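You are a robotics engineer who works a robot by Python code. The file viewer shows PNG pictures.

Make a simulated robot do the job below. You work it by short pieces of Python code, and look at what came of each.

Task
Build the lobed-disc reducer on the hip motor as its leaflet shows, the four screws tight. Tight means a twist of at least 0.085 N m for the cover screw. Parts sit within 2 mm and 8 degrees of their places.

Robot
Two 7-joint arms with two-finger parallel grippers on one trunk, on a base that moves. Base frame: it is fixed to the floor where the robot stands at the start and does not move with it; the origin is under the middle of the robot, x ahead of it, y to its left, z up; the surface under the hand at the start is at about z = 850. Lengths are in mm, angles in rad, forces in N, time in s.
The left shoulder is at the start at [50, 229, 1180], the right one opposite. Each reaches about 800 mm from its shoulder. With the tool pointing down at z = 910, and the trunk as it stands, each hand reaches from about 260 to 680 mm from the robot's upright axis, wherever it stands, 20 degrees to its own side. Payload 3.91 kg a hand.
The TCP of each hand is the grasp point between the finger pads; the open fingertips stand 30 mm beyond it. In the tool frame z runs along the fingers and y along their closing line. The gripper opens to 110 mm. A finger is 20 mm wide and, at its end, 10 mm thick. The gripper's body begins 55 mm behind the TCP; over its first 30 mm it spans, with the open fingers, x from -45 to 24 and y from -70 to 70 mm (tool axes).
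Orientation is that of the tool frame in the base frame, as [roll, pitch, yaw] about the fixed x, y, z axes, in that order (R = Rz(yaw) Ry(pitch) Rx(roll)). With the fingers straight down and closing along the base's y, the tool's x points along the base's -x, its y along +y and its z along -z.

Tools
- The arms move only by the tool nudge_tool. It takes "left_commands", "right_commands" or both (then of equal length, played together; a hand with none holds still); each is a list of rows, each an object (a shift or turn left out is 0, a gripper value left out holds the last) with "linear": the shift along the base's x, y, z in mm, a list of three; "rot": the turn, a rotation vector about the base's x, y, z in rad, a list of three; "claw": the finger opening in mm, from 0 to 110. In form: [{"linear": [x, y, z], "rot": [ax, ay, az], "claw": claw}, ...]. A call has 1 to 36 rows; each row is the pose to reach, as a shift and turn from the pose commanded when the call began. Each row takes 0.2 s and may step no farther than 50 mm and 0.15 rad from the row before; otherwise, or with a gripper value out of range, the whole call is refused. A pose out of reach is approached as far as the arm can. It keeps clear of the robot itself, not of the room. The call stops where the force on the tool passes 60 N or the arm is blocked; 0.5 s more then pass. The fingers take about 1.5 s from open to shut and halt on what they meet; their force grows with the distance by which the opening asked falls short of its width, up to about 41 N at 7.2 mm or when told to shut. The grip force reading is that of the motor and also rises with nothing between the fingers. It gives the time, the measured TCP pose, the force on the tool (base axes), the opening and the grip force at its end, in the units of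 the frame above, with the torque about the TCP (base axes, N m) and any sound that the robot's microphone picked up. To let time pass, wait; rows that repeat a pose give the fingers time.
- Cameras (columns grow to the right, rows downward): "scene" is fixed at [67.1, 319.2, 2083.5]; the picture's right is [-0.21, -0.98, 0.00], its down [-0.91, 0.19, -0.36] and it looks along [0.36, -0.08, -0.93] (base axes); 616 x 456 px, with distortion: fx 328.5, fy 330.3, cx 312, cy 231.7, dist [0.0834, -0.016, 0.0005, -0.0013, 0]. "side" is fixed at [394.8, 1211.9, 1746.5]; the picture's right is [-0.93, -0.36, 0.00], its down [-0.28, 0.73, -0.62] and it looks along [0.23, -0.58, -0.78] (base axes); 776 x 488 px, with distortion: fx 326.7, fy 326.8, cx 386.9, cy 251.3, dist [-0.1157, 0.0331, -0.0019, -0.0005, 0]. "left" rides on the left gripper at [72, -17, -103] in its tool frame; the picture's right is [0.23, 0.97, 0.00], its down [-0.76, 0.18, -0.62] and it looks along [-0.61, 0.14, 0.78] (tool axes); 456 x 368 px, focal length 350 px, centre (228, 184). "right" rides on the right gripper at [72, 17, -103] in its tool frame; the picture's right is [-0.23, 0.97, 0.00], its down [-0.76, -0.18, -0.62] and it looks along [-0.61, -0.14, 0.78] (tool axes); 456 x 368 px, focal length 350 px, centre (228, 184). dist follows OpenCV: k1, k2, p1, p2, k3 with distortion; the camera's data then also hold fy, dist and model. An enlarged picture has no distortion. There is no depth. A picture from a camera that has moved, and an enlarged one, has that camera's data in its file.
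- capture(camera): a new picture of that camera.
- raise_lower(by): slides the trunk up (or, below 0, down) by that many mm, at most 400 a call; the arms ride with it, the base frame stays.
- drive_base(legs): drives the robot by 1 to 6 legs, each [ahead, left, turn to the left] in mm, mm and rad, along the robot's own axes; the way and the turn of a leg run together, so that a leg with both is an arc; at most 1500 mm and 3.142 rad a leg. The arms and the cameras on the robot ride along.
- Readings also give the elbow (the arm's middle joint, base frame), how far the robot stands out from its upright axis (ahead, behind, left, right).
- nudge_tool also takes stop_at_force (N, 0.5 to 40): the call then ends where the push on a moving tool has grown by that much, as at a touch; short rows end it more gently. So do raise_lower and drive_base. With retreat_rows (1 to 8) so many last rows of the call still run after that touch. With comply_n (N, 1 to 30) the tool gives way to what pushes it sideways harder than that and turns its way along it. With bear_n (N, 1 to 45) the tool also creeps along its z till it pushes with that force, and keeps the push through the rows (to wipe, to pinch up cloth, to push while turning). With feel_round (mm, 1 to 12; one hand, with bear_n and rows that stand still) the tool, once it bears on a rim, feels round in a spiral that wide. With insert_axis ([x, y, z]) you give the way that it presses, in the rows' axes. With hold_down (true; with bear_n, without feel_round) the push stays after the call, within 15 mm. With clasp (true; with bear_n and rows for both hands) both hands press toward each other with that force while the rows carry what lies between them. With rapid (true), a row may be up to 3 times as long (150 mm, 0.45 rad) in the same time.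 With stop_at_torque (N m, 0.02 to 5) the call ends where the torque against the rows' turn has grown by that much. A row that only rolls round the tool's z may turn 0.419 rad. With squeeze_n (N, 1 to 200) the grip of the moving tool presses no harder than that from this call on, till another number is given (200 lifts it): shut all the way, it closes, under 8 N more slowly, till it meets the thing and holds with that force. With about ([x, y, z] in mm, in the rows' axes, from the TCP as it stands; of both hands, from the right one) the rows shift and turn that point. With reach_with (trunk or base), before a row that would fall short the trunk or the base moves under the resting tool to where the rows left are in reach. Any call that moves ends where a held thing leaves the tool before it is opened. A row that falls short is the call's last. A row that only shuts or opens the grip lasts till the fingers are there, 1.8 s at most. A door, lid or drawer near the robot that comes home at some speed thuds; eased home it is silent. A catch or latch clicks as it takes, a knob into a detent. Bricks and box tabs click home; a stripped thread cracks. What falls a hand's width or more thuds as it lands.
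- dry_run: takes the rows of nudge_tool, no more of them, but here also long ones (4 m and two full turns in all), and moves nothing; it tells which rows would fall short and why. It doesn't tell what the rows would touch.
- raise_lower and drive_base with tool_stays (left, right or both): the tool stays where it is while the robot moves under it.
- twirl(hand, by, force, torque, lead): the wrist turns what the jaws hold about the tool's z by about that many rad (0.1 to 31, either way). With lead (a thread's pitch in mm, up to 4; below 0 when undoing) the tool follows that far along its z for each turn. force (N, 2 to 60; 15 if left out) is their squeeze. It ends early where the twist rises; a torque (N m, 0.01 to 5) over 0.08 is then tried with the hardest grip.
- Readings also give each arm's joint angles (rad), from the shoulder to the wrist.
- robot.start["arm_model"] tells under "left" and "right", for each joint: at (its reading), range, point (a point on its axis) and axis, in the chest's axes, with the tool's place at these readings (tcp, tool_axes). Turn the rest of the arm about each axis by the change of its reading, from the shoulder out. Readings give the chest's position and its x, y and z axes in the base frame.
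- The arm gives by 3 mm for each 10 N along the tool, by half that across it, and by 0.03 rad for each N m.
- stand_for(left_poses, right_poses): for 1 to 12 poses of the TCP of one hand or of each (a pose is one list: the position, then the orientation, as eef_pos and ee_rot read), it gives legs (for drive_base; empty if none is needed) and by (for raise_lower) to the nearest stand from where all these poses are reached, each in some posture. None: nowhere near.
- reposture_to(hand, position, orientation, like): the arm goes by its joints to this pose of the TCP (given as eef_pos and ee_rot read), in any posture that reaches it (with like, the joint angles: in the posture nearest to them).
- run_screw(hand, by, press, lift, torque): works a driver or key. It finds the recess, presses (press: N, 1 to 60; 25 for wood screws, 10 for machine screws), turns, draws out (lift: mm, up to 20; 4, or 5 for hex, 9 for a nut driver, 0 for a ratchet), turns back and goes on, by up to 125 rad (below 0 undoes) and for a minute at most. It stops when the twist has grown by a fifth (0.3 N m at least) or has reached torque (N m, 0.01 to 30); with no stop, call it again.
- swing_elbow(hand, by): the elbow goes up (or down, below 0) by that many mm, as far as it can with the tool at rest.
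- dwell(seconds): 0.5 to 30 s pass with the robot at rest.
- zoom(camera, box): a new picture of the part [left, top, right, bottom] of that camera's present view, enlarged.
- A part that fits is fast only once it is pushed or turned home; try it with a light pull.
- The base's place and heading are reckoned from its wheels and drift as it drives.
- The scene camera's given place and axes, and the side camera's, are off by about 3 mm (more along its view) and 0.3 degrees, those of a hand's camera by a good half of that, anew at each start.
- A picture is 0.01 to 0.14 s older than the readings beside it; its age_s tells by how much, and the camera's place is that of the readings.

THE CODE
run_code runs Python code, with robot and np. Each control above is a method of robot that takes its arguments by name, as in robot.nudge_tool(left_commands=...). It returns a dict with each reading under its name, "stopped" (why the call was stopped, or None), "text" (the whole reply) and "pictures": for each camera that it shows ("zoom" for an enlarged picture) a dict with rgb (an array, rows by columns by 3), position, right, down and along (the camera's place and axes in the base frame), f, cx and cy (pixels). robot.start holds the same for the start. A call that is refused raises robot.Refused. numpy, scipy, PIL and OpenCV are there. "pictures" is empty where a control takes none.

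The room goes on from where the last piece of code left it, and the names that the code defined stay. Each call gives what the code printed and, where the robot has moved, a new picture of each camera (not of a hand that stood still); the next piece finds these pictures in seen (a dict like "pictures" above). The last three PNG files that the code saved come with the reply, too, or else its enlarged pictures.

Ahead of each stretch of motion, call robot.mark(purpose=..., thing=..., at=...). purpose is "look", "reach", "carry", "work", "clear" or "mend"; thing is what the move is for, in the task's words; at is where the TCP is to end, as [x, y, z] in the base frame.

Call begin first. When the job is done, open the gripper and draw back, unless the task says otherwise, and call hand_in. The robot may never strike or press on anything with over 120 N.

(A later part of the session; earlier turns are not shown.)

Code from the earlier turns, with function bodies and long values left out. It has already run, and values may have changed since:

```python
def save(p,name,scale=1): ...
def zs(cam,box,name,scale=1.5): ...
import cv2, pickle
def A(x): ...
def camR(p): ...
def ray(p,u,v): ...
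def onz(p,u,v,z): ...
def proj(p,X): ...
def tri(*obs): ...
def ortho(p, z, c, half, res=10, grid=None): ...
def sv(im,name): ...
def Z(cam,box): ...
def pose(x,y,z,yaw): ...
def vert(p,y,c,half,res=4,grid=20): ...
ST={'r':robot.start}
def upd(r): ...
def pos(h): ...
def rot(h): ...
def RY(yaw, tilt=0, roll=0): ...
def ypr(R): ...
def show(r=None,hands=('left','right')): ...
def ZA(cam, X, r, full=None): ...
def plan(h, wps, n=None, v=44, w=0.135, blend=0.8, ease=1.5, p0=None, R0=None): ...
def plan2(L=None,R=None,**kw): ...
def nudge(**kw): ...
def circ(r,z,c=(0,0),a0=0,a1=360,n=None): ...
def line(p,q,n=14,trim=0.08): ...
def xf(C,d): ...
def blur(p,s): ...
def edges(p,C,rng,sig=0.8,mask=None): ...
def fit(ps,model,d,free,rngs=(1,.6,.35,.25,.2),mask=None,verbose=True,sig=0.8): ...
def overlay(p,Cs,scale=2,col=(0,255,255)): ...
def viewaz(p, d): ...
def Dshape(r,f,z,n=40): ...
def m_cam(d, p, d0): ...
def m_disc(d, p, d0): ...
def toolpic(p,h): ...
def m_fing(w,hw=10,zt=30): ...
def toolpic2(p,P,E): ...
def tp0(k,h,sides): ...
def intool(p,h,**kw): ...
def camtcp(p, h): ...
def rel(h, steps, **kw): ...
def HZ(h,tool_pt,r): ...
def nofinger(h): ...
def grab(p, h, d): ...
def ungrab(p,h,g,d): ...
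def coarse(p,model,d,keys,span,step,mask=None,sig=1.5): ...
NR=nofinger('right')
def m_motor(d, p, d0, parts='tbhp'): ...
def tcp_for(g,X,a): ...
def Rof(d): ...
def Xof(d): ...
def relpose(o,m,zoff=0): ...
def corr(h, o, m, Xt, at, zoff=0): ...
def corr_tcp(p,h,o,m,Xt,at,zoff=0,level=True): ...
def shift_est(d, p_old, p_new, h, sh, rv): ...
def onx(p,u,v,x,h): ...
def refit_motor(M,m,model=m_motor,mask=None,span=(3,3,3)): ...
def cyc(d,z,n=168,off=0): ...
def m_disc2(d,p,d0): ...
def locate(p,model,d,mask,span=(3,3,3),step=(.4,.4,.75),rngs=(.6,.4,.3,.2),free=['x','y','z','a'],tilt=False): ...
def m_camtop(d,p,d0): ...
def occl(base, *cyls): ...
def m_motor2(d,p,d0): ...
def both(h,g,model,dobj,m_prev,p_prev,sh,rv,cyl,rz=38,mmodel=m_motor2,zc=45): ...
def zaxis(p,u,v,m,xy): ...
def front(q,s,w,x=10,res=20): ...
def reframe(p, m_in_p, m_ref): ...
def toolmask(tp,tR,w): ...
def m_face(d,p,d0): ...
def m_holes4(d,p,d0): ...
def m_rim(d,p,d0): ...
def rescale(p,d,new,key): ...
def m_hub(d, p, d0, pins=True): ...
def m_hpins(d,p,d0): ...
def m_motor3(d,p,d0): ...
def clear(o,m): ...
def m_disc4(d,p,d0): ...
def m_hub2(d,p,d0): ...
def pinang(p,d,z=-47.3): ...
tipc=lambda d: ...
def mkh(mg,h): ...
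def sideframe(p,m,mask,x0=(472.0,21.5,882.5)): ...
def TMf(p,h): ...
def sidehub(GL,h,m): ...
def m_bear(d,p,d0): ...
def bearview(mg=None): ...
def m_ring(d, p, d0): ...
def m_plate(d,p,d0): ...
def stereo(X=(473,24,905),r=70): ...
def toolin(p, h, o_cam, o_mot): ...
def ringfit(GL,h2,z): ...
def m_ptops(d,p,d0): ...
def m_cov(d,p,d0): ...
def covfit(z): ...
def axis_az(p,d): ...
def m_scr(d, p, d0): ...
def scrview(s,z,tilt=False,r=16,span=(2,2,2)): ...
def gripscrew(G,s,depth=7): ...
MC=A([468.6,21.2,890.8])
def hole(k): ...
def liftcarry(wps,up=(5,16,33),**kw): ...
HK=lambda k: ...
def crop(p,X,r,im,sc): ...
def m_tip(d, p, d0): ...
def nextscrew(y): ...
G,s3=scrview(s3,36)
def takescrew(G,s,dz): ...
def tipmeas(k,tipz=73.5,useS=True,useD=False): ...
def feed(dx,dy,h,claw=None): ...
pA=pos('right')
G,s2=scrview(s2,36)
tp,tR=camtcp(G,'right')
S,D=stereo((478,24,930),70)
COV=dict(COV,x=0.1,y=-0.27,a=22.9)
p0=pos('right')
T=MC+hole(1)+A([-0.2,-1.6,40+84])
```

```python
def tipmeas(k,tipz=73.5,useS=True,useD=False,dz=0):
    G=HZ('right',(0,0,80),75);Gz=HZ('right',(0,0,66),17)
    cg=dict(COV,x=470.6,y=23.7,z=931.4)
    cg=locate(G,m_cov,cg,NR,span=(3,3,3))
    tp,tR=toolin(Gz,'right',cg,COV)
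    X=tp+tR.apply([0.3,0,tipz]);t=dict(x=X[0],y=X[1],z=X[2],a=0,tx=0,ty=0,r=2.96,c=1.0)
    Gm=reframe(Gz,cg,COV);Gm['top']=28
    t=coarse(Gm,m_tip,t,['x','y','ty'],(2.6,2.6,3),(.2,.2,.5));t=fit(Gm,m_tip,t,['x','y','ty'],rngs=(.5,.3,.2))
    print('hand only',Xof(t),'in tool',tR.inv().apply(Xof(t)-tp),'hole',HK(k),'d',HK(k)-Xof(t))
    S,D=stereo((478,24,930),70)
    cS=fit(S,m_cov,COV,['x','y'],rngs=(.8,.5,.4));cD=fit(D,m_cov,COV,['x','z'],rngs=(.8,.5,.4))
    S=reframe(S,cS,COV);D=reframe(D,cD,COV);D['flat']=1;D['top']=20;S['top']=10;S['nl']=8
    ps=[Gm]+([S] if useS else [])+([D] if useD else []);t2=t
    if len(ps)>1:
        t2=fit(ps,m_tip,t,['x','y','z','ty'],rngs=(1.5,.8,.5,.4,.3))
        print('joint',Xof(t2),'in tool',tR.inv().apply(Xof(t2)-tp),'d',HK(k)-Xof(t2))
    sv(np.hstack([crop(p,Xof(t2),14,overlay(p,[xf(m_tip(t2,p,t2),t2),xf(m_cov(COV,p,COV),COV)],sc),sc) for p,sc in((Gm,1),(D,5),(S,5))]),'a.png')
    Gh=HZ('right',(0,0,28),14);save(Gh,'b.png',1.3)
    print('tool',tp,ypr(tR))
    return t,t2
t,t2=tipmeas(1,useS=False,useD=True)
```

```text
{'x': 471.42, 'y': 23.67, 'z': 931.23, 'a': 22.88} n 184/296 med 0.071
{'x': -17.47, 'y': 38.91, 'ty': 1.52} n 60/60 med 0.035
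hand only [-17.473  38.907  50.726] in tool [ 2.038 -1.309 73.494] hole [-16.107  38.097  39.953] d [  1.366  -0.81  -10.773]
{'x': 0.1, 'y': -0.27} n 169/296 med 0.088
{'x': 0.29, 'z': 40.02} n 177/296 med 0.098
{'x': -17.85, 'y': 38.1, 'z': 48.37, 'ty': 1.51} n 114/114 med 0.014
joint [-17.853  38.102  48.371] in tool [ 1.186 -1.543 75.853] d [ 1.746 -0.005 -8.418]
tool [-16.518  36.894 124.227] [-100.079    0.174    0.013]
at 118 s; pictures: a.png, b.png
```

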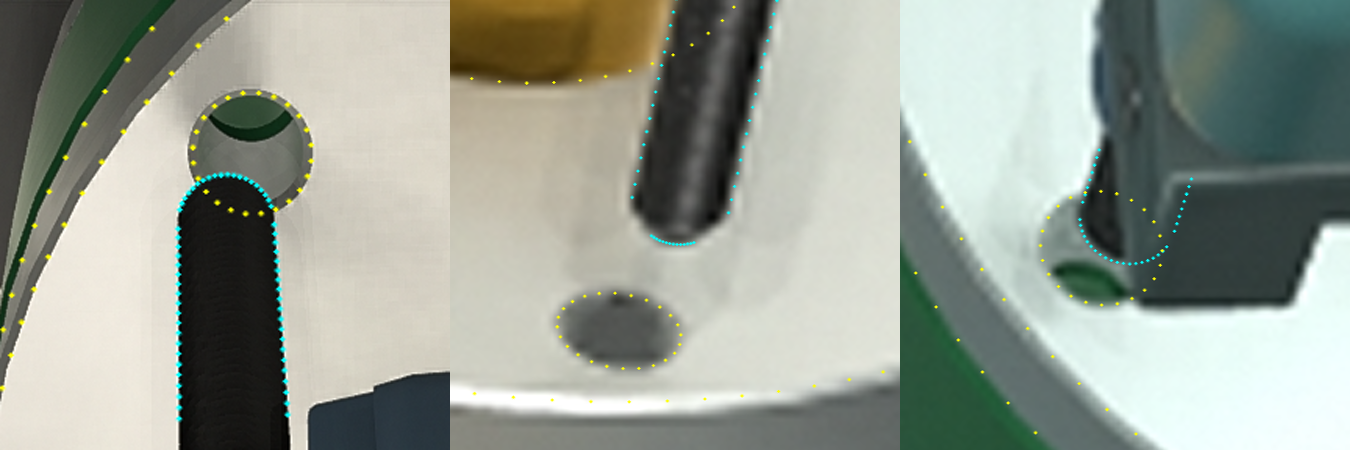

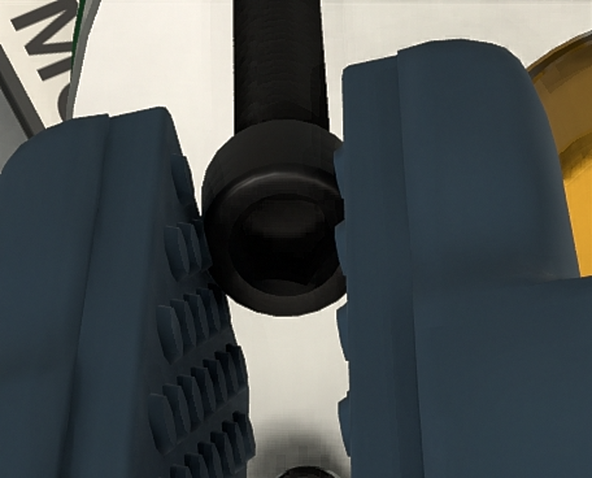

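```python
def feed(dx,dy,h,ex=None,ey=None,claw=None):
    ex=dx if ex is None else ex;ey=dy if ey is None else ey
    zs=[h-(h-43.5)*.5,43.5,42,40.3,38.5,36,32,27,22,17,12,7,3.5,2,1,0.2,-0.6,-1.4,-2.2];rows=[]
    for i,z in enumerate(zs):
        f=np.clip((38-z)/38,0,1);s=0.8 if i==0 else 1
        rows.append(((s*(dx+(ex-dx)*f),s*(dy+(ey-dy)*f),z-h),None,claw))
    robot.mark(purpose='carry',thing='screw',at=list(map(float,pos('right')+[ex,ey,-h])))
    return rel('right',rows,stop_at_force=4)
pA=pos('right')
r=feed(1.7,0.2,48.6,0.7,0.3)
print(pos('right')-pA)
G=HZ('right',(0,0,35),40);save(G,'a.png',1.5)
```

```text
t 122.1 stopped None
["right joints allow a turn about the tool's z of: [2.618, -3.316]"]
right [452.9  59.2 964.8] ypr [-100.02   -0.     -0.02] F [-1.0, -0.9, 0.5] T [-0.07, 0.02, -0.02] w 8.6 g 21.9 q [ 1.47  0.08 -1.57  1.9  -1.67  1.6   0.42] el [504.8, -234.7, 1150.9]
[  0.1   1.7 -49.1]
at 122 s; pictures: scene, right, side, a.png
```

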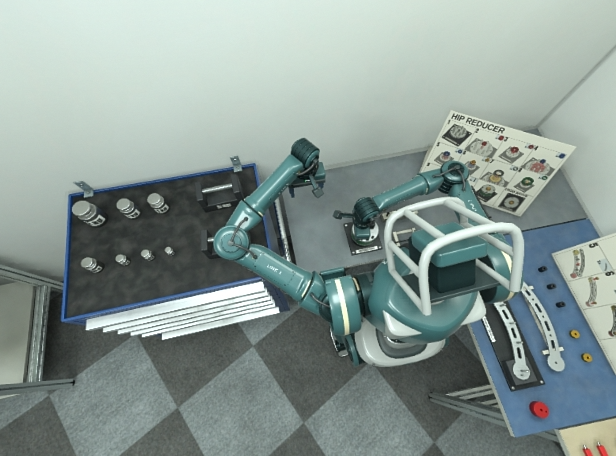

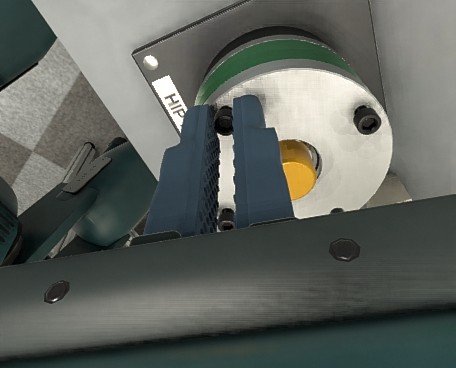

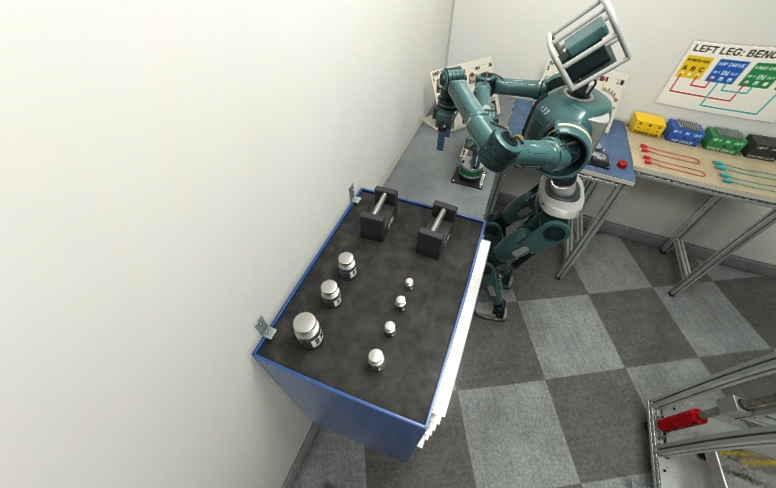

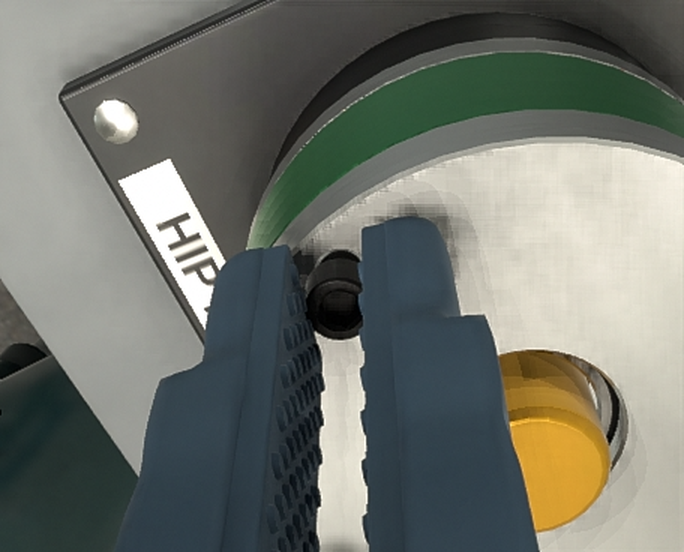

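```python
r=nextscrew(-91.5)
s1=dict(s2,y=s2['y']+35.6)
G,s1=scrview(s1,36)
tp,tR=camtcp(G,'right');print('tcp',tp,'head in tool',tR.inv().apply(Xof(s1)-tp))
sv(overlay(G,xf(m_scr(s1,G,s1),s1),1.5),'a.png')
S,D=stereo((478,24,930),70)
cS=fit(S,m_cov,COV,['x','y','a'],rngs=(.8,.5,.4));save(S,'b.png',1.5);save(D,'c.png',1.5)
```

```text
t 122.7 stopped None
["right joints allow a turn about the tool's z of: [2.618, -3.316]"]
right [453.   59.3 964.9] ypr [-100.02   -0.     -0.02] F [0.5, 0.2, 0.1] T [0.0, -0.02, 0.01] w 23.6 g 0.2 q [ 1.47  0.08 -1.57  1.9  -1.67  1.6   0.42] el [504.8, -234.7, 1150.9]
[453.1  58.5 977.2] [461.9  37.9 989.6] [477.4   2.1 987.8] [492.8 -33.8 985.9] [508.6 -66.5 975.8] [521.5 -88.8 953.7] [523.1 -91.6 942.4] t 124.6 stopped None
["right joints allow a turn about the tool's z of: [2.967, -2.967]"]
right [523.8 -92.5 941.7] ypr [-100.13    0.     -0.02] F [-0.1, -1.0, 0.5] T [0.01, 0.0, 0.0] w 23.6 g 0.0 q [ 1.42  0.59 -1.57  2.02 -1.72  1.55  0.04] el [464.9, -385.1, 1142.4]
{'x': 525.66, 'y': -86.56, 'z': 907.56} n 87/90 med 0.016
tcp [525.24  -88.662 942.027] head in tool [ 2.203  0.059 34.461]
{'x': 0.13, 'y': 0.42, 'a': 22.23} n 254/296 med 0.104
at 125 s; pictures: scene, right, side, a.png, b.png, c.png
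```

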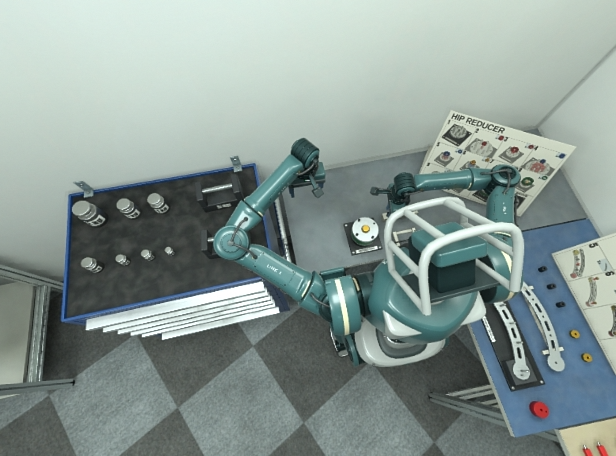

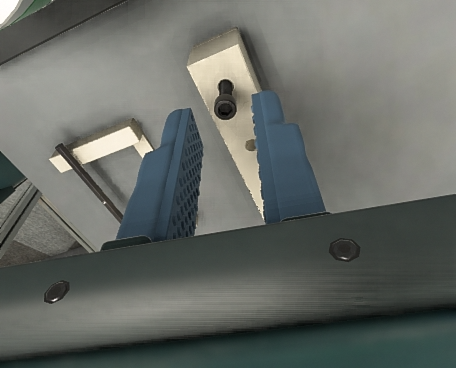

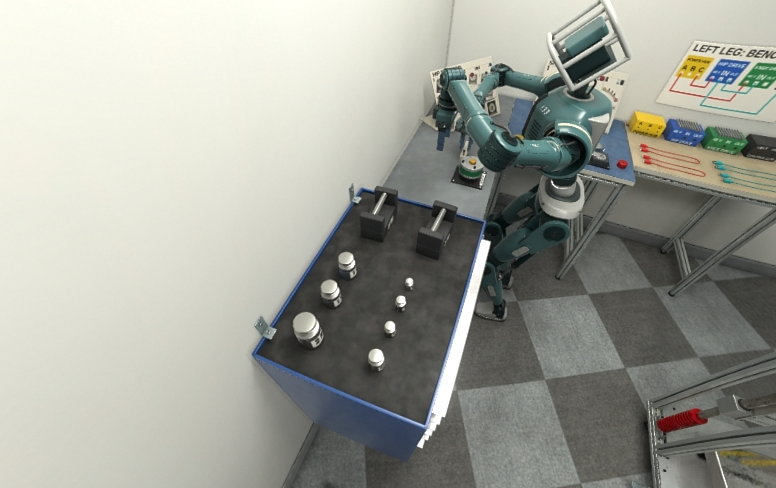

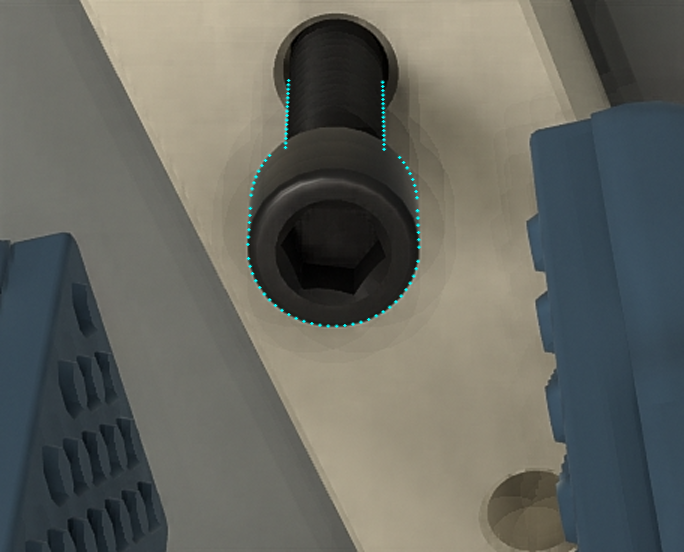

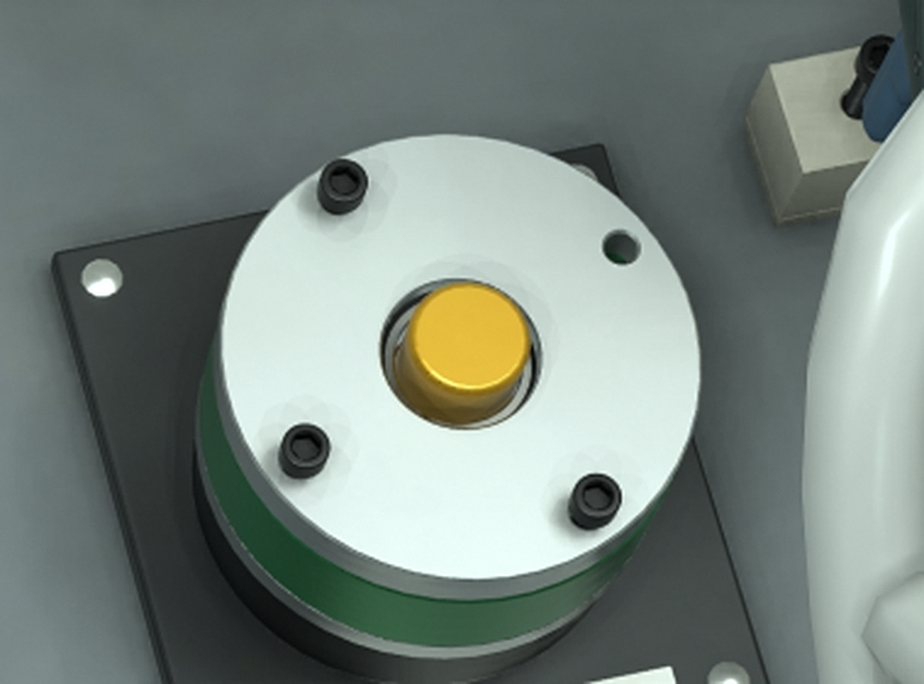

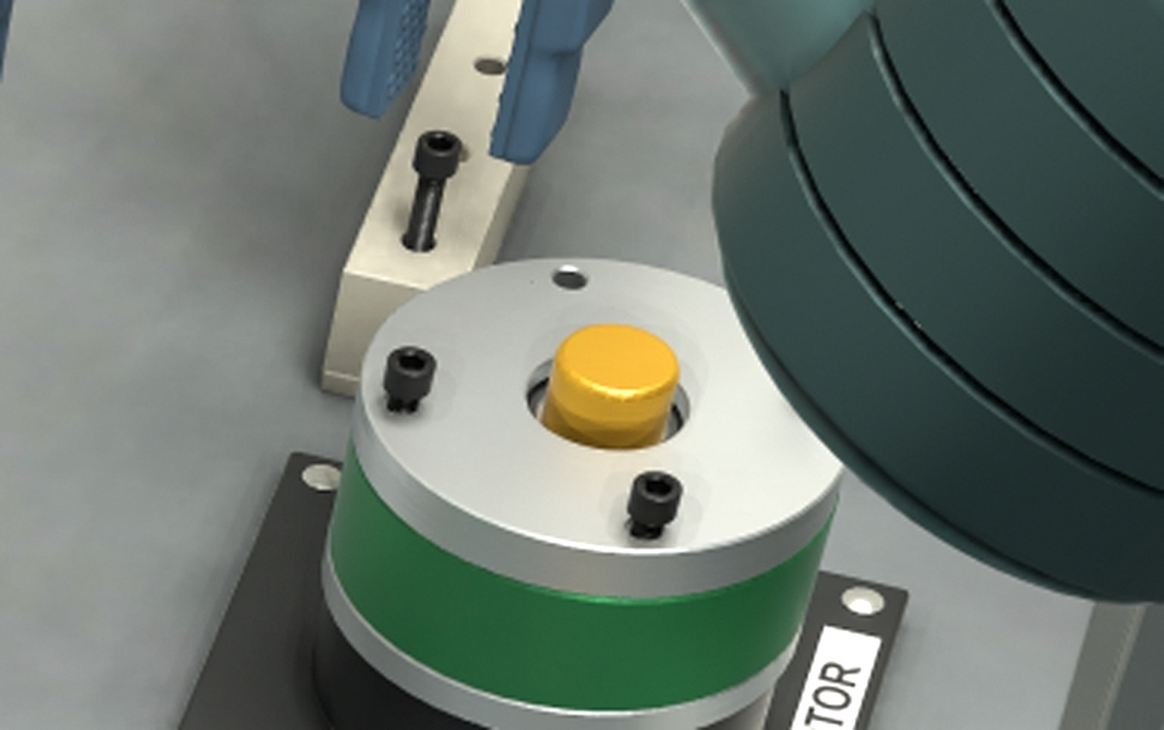

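```python
def m_head(d,p,d0):  # origin: centre of the head's top
    az=axis_az(p,d0);R=d['R'];o=[circ(R,-d['c'],(0,0),az+95,az+265,30)]
    if p.get('low',1): o+=[circ(R,-d['hh']+.2,(0,0),az+48,az+85,6),circ(R,-d['hh']+.2,(0,0),az-85,az-48,6)]
    for s in(-90,90):
        b=np.radians(az+s);u=A([np.cos(b),np.sin(b)])
        o.append(line(tuple(R*u)+(-d['hh']+.3,),tuple(R*u)+(-d['c'],),6))
    return np.vstack(o)
def heads(ks,z0=50,show_=True,free=['x','y','z']):
    S,D=stereo((478,24,930),70);out={};ims=[]
    for k in ks:
        a=np.radians(22.5+90*k);h=dict(x=41.65*np.cos(a),y=41.65*np.sin(a),z=z0,a=0,R=4.88,c=0.6,hh=6.0)
        ps=[S] if k==2 else [S,D]
        h=coarse(ps[-1],m_head,h,['z'],(6,),(.25,))
        h=fit(ps,m_head,h,free if k!=2 else ['z'],rngs=(1,.6,.5,.4));out[k]=h
        ims.append(np.vstack([crop(p,Xof(h)-[0,0,4],12,overlay(p,xf(m_head(h,p,h),h),5),5) for p in(S,D)]))
    sv(cv2.resize(np.hstack(ims),None,fx=.75,fy=.75,interpolation=cv2.INTER_AREA),'a.png');return out
HD=heads([0,1,2],free=['x','y','z','hh'])
```

```text
{'x': 38.43, 'y': 16.06, 'z': 50.14, 'hh': 5.99} n 107/108 med 0.056
{'x': -16.01, 'y': 38.62, 'z': 50.13, 'hh': 6.19} n 103/108 med 0.079
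{'z': 49.45} n 54/54 med 0.047
at 125 s; pictures: a.png
```

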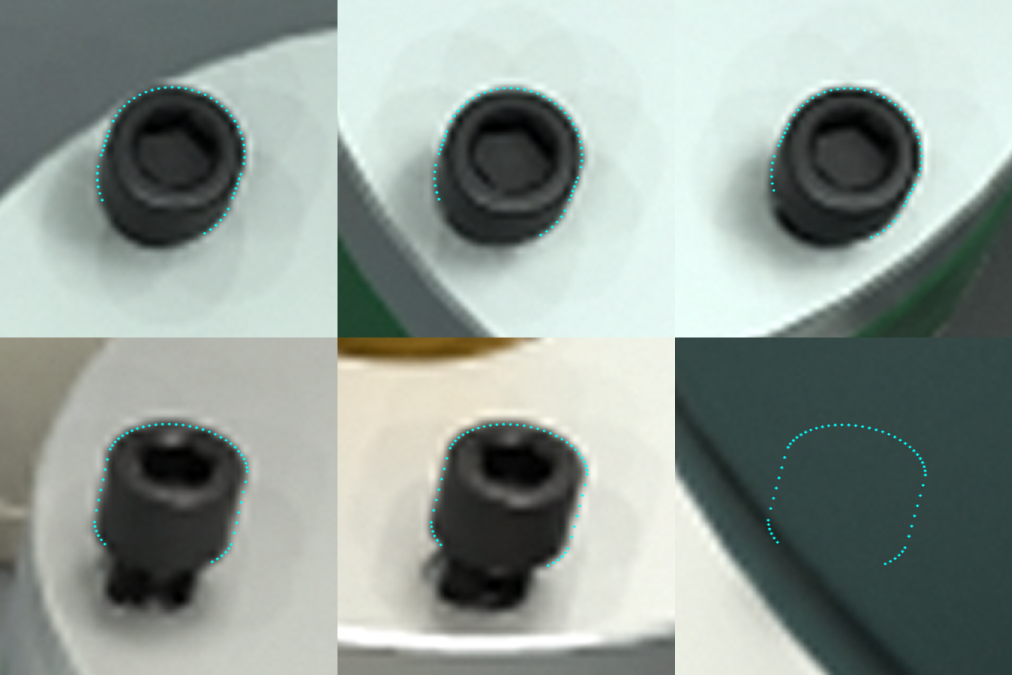

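```python
COV=dict(COV,x=0.13,y=0.42,a=22.3)
r=takescrew(G,s1,-10.2)
p0=pos('right');T=MC+hole(3)+A([-0.2,-1.6,40+84])
if 7.5<ST['right_gripper_width']<10:
    rows=liftcarry([(p0+[0,0,76],RY(-100),None),(T+[14,-26,4],None,None),(T,None,None)],ease=1.0)
    for r in rows: print(np.round(p0+r['linear'],1),end=' ')
    robot.mark(purpose='carry',thing='screw',at=list(map(float,T)))
    r=nudge(right_commands=rows)
    t,t2=tipmeas(3,tipz=75,useS=False,useD=True)
```

```text
shift [  0.445   1.855 -10.2  ]
t 126.2 stopped None
["right joints allow a turn about the tool's z of: [2.967, -2.967]"]
right [523.8 -90.  931.5] ypr [-100.02   -0.     -0.09] F [-0.4, -0.1, 0.2] T [-0.02, -0.03, 0.01] w 8.4 g 22.8 q [ 1.4   0.58 -1.58  2.01 -1.74  1.54  0.04] el [462.4, -383.3, 1133.3]
[523.8 -90.  936.5] [523.8 -90.  947.5] [523.8 -90.  964.5] [523.4 -89.2 984.8] [ 513.7  -72.1 1010.8] [ 494.2  -37.1 1016.4] [ 484.3  -18.9 1014.8] t 128.1 stopped None
["right joints allow a turn about the tool's z of: [2.793, -3.142]"]
right [ 484.5  -18.2 1014.9] ypr [-100.13    0.11    0.03] F [-0.2, 0.0, -0.1] T [-0.01, -0.01, 0.01] w 8.4 g 22.6 q [ 1.58  0.35 -1.48  2.02 -1.53  1.65  0.28] el [496.2, -316.6, 1178.5]
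{'x': 471.11, 'y': 25.17, 'z': 930.71, 'a': 22.41} n 96/296 med 0.085
{'x': 15.41, 'y': -40.65, 'ty': -0.23} n 60/60 med 0.008
hand only [ 15.411 -40.645  48.986] in tool [-0.173  0.036 75.002] hole [ 15.934 -38.115  39.953] d [ 0.524  2.53  -9.033]
{'x': 0.08, 'y': 0.42} n 246/296 med 0.108
{'x': 0.27, 'z': 40.01} n 180/296 med 0.102
{'x': 15.35, 'y': -40.81, 'z': 48.39, 'ty': -0.21} n 114/114 med 0.034
joint [ 15.349 -40.813  48.385] in tool [-0.347  0.006 75.603] d [ 0.585  2.698 -8.432]
tool [ 15.532 -40.243 123.987] [-100.202    0.187   -0.064]
at 128 s; pictures: scene, right, side, a.png, b.png
```

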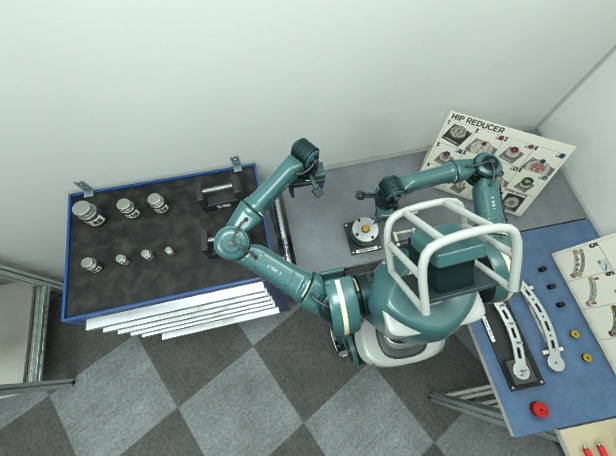

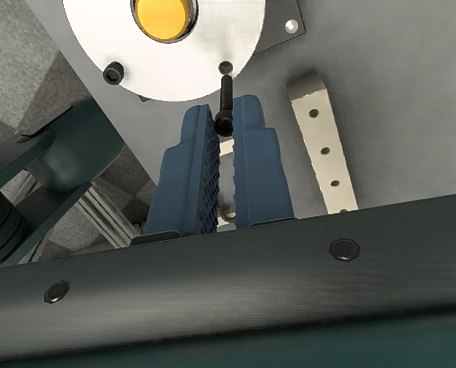

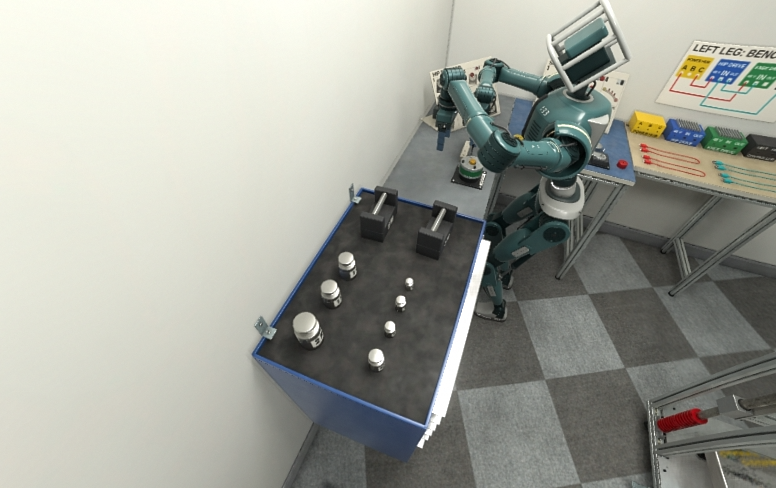

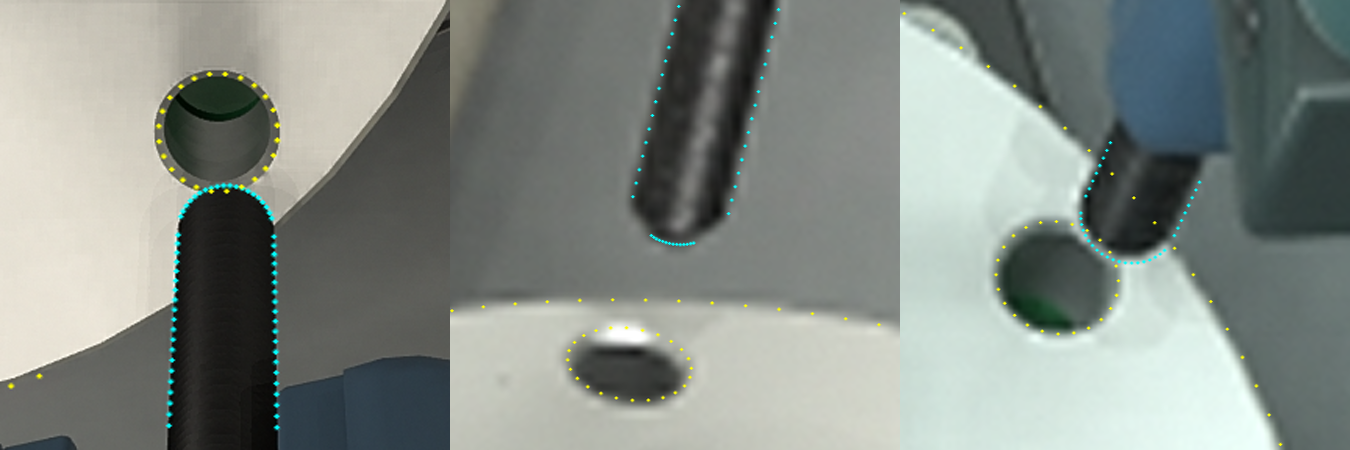

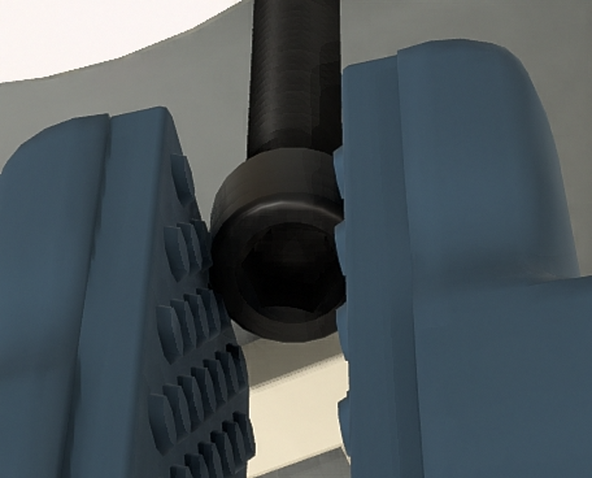

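```python
pA=pos('right')
r=feed(0.55,2.4,48.7,0.5,2.0)
print(pos('right')-pA)
def toolpose(mask=None):
    # tool pose in the motor's frame, by the cover as the hand camera sees it
    P=robot.capture(camera='right')['pictures']['right'];cg=dict(COV,x=470.9,y=24,z=931.2)
    cg=locate(P,m_cov,cg,NR,span=(3,3,3),rngs=(.8,.6,.4,.3));tp,tR=toolin(P,'right',cg,COV);sv(overlay(P,xf(m_cov(cg,P,cg),cg),2),'a.png')
    print('tool in motor',tp,ypr(tR));return tp,tR
tp,tR=toolpose()
S,D=stereo((478,24,930),70);save(D,'c.png',1.5)
```

```text
t 132.0 stopped None
["right joints allow a turn about the tool's z of: [2.793, -3.142]"]
right [484.4 -16.7 964.5] ypr [-100.13   -0.     -0.09] F [-0.1, -1.0, -2.2] T [0.03, -0.02, -0.03] w 8.4 g 22.8 q [ 1.49  0.35 -1.57  2.02 -1.65  1.58  0.27] el [494.0, -314.9, 1151.8]
[ -0.1   1.5 -50.4]
{'x': 471.8, 'y': 25.04, 'z': 930.54, 'a': 21.97} n 108/296 med 0.101
tool in motor [ 15.984 -37.936  74.613] [-99.769   0.086   0.   ]
at 132 s; pictures: scene, right, side, a.png, c.png
```

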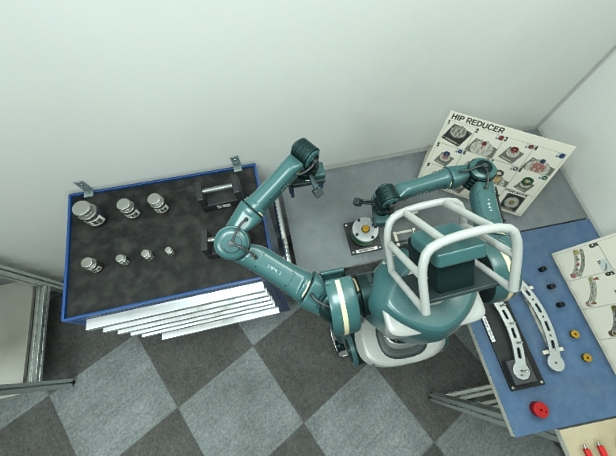

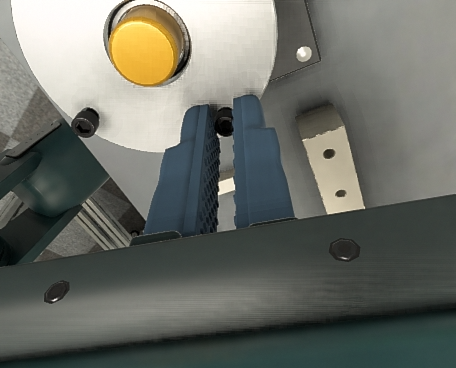

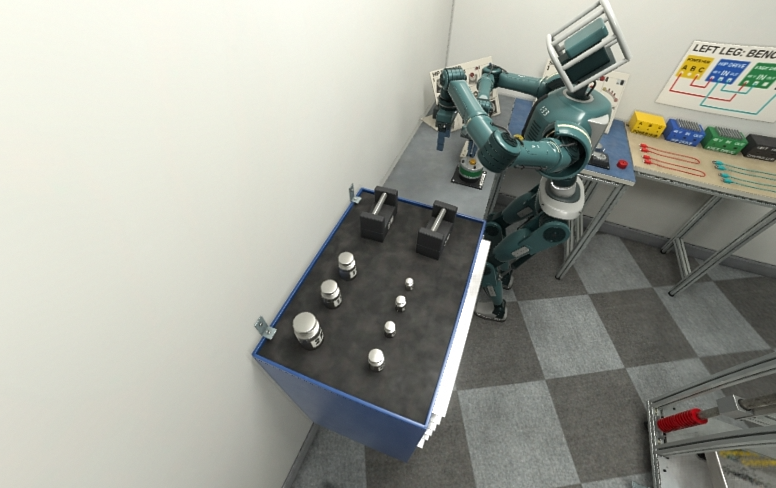

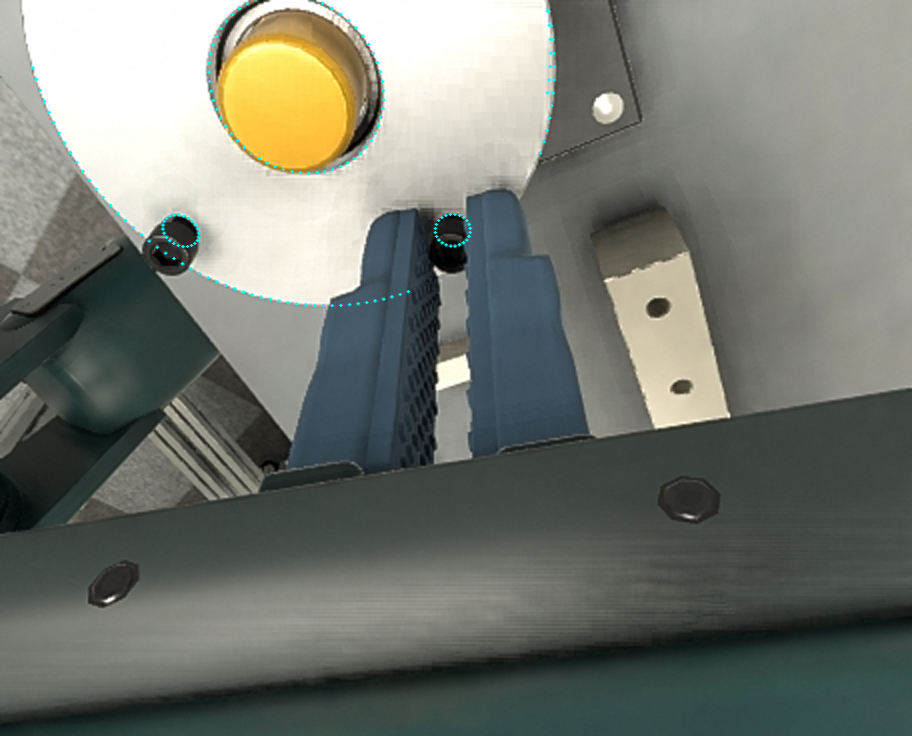

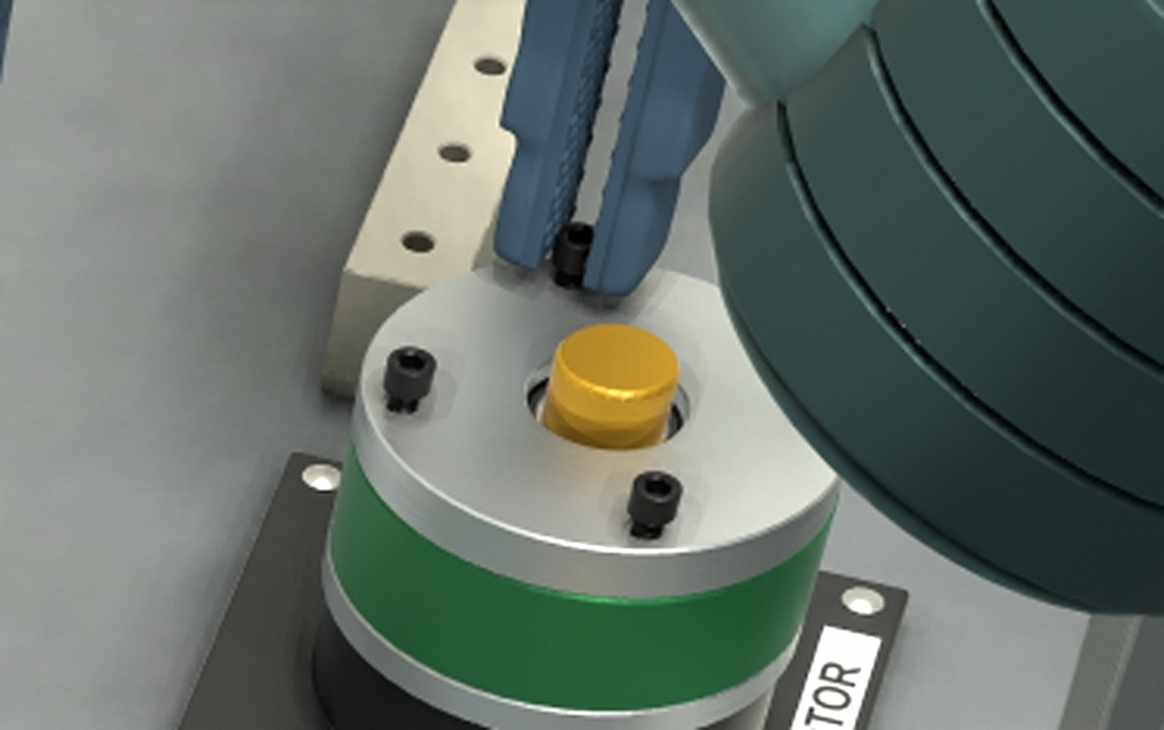

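```python
robot.mark(purpose='work',thing='screw',at=list(map(float,pos('right')-[0,0,1.6])))
r=upd(robot.twirl(hand='right',by=12.0,force=20,torque=0.15,lead=0.8));show(r,['right'])
HD=heads([3],z0=48)
P=robot.capture(camera='right')['pictures']['right'];save(P,'b.png',2)
```

```text
t 173.9 stopped None
['fingers rolled: 12.008', 'strokes: 6']
right [486.4 -16.4 961.9] ypr [-68.5   -0.34  -0.49] F [-0.5, 0.1, -0.4] T [-0.02, -0.05, 0.03] w 15.5 g 0.1 q [ 1.43  0.35 -1.52  2.01 -1.68  1.62 -0.29] el [494.5, -315.8, 1136.3]
{'x': 15.95, 'y': -38.37, 'z': 48.02} n 92/108 med 0.077
at 174 s; pictures: scene, right, side, a.png, b.png
```

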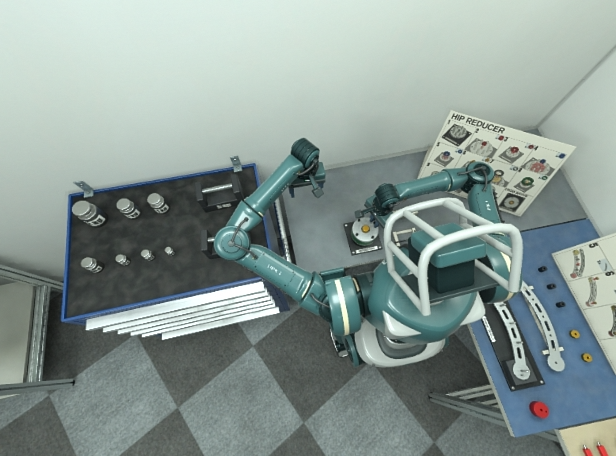

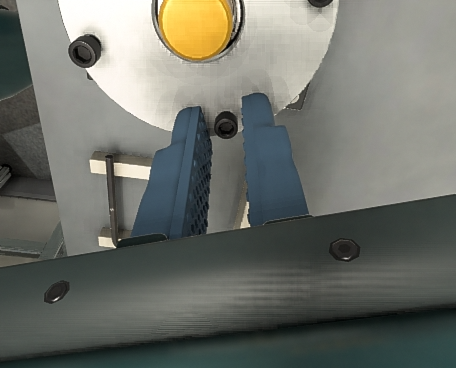

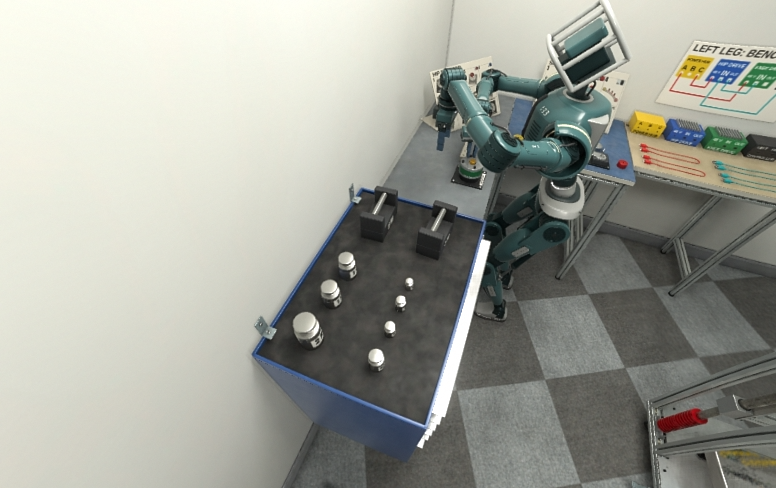

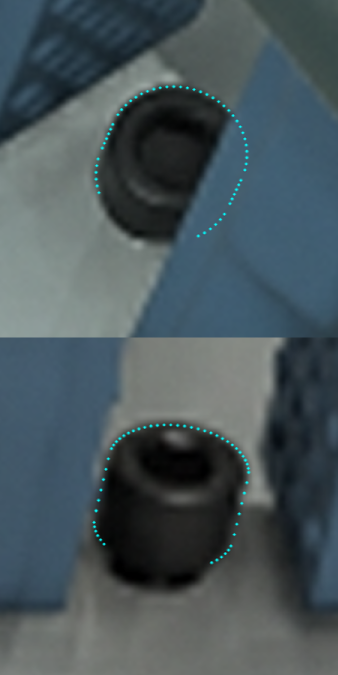

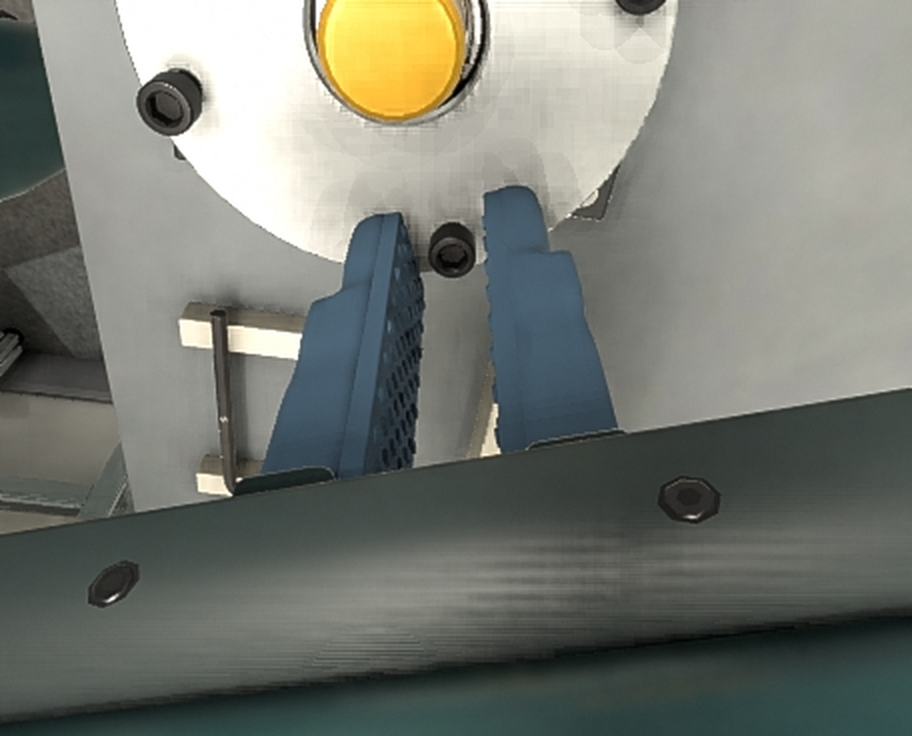

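```python
tp,tR=toolpose()
print(camtcp(P,'right')[0])
G=HZ('right',(0,0,27),14);tp2,tR2=camtcp(G,'right');X=tp2+tR2.apply([0,0,24.5])
h=locate(G,m_head,dict(x=X[0],y=X[1],z=X[2],a=0,R=4.88,c=.6,hh=6),None,span=(2,2,3),step=(.25,.25,1),rngs=(.5,.3,.2),free=['x','y','z']);print(tR2.inv().apply(Xof(h)-tp2))
sv(overlay(G,xf(m_head(h,G,h),h),1.3),'b.png')
S,D=stereo((478,24,930),70);sv(cv2.resize(crop(D,[16,-38,45],25,overlay(D,[],5),5),None,fx=1.6,fy=1.6),'c.png')
print(r['text'])
```

```text
{'x': 467.91, 'y': 25.84, 'z': 931.94, 'a': 22.92} n 77/296 med 0.098
tool in motor [ 15.724 -38.706  70.91 ] [-69.077  -0.347  -0.363]
[483.926 -13.112 962.893]
{'x': 483.68, 'y': -13.18, 'z': 940.52} n 54/54 med 0.022
[-0.106 -0.107 22.375]
time_s: 173.9
left_eef_pos: [568.2, 225.6, 1150.9]
left_ee_rot: [3.137, 0.003, 3.134]
left_ft_force: [0.4, 0.6, 0.1]
left_mean force: [-0.08, 0.0, 0.03]
left_ft_torque: [0.0, 0.03, 0.02]
left_gripper_width: 80.0
left_grasp_force: 0.1
left_joint angles: [2.08, 0.888, -1.689, 1.829, -1.192, 1.759, -2.189]
left_elbow: [383.0, 454.2, 1277.4]
right_eef_pos: [486.4, -16.4, 961.9]
right_ee_rot: [-3.133, -0.006, 1.946]
right_ft_force: [-0.5, 0.1, -0.4]
right_mean force: [-0.18, 0.11, -0.04]
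right_ft_torque: [-0.02, -0.05, 0.03]
right_gripper_width: 15.5
right_grasp_force: 0.1
right_joint angles: [1.429, 0.349, -1.518, 2.012, -1.681, 1.625, -0.291]
right_elbow: [494.5, -315.8, 1136.3]
trunk travel left (down, up): [-397.0, 106.0]
robot x, y, heading: [146.7, 0.5, -0.001]
stands out: [467.0, 295.0, 522.0, 369.0]
chest position: [147.4, -0.6, 1177.1]
chest axes: [[1.0, -0.0021, 0.0], [0.0021, 1.0, 0.0], [0.0, 0.0, 1.0]]
fingers rolled: 12.008
strokes: 6
at 174 s; pictures: a.png, b.png, c.png
```

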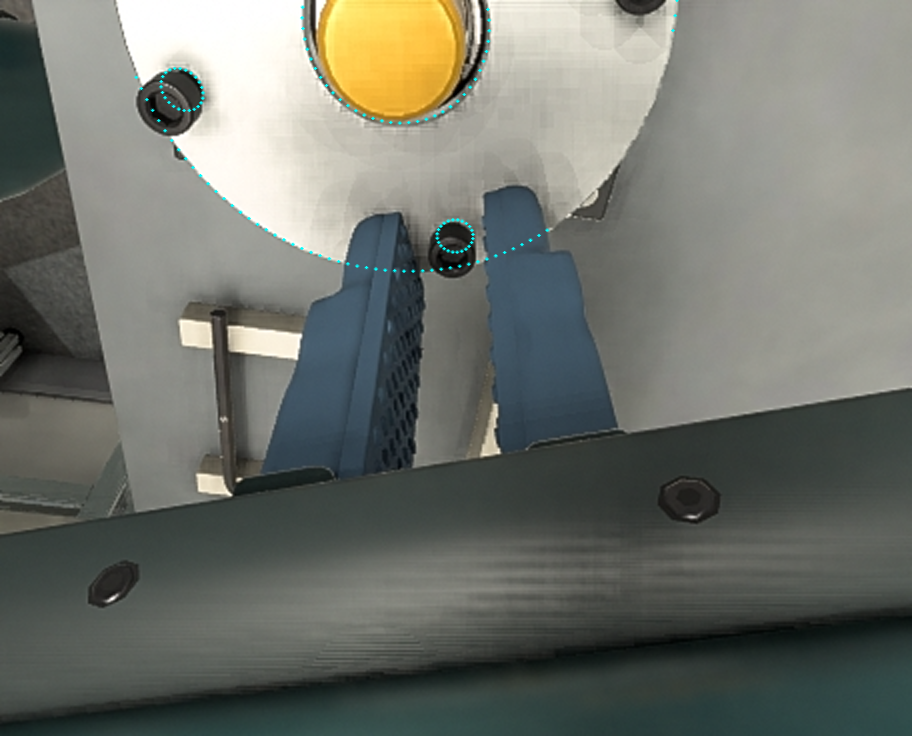

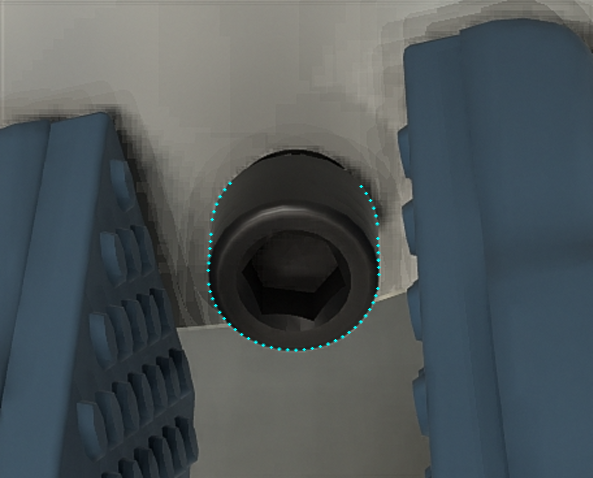

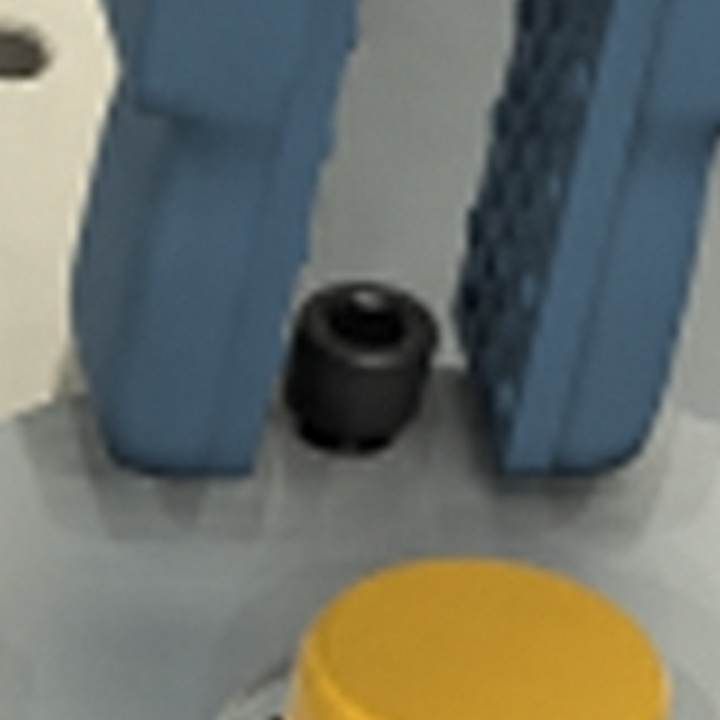

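```python
def fingercurves(tp,tR,w,zt=30):
    o=[]
    for s in(-1,1):
        for x in(-10,10):
            o.append(line((x,s*w/2,zt),(x,s*(w/2+9),zt),6,0))
        o.append(line((-10,s*w/2,zt),(10,s*w/2,zt),12,0))
        o.append(line((10,s*w/2,zt),(10,s*w/2,zt-12),8,0))
    C=np.vstack(o);return np.hstack([tR.apply(C[:,:3])+tp,tR.apply(C[:,3:])])
ims=[]
for z in(71,72.5,74):
    ims.append(crop(D,[16,-38,45],22,overlay(D,fingercurves(A([15.9,-38.4,z]),rot('right'),17.2),8),8))
sv(np.hstack(ims),'a.png')
sv(overlay(P,fingercurves(*camtcp(P,'right'),17.2),4)[300:700,600:1200],'b.png')
```

```text
at 174 s; pictures: a.png, b.png
```

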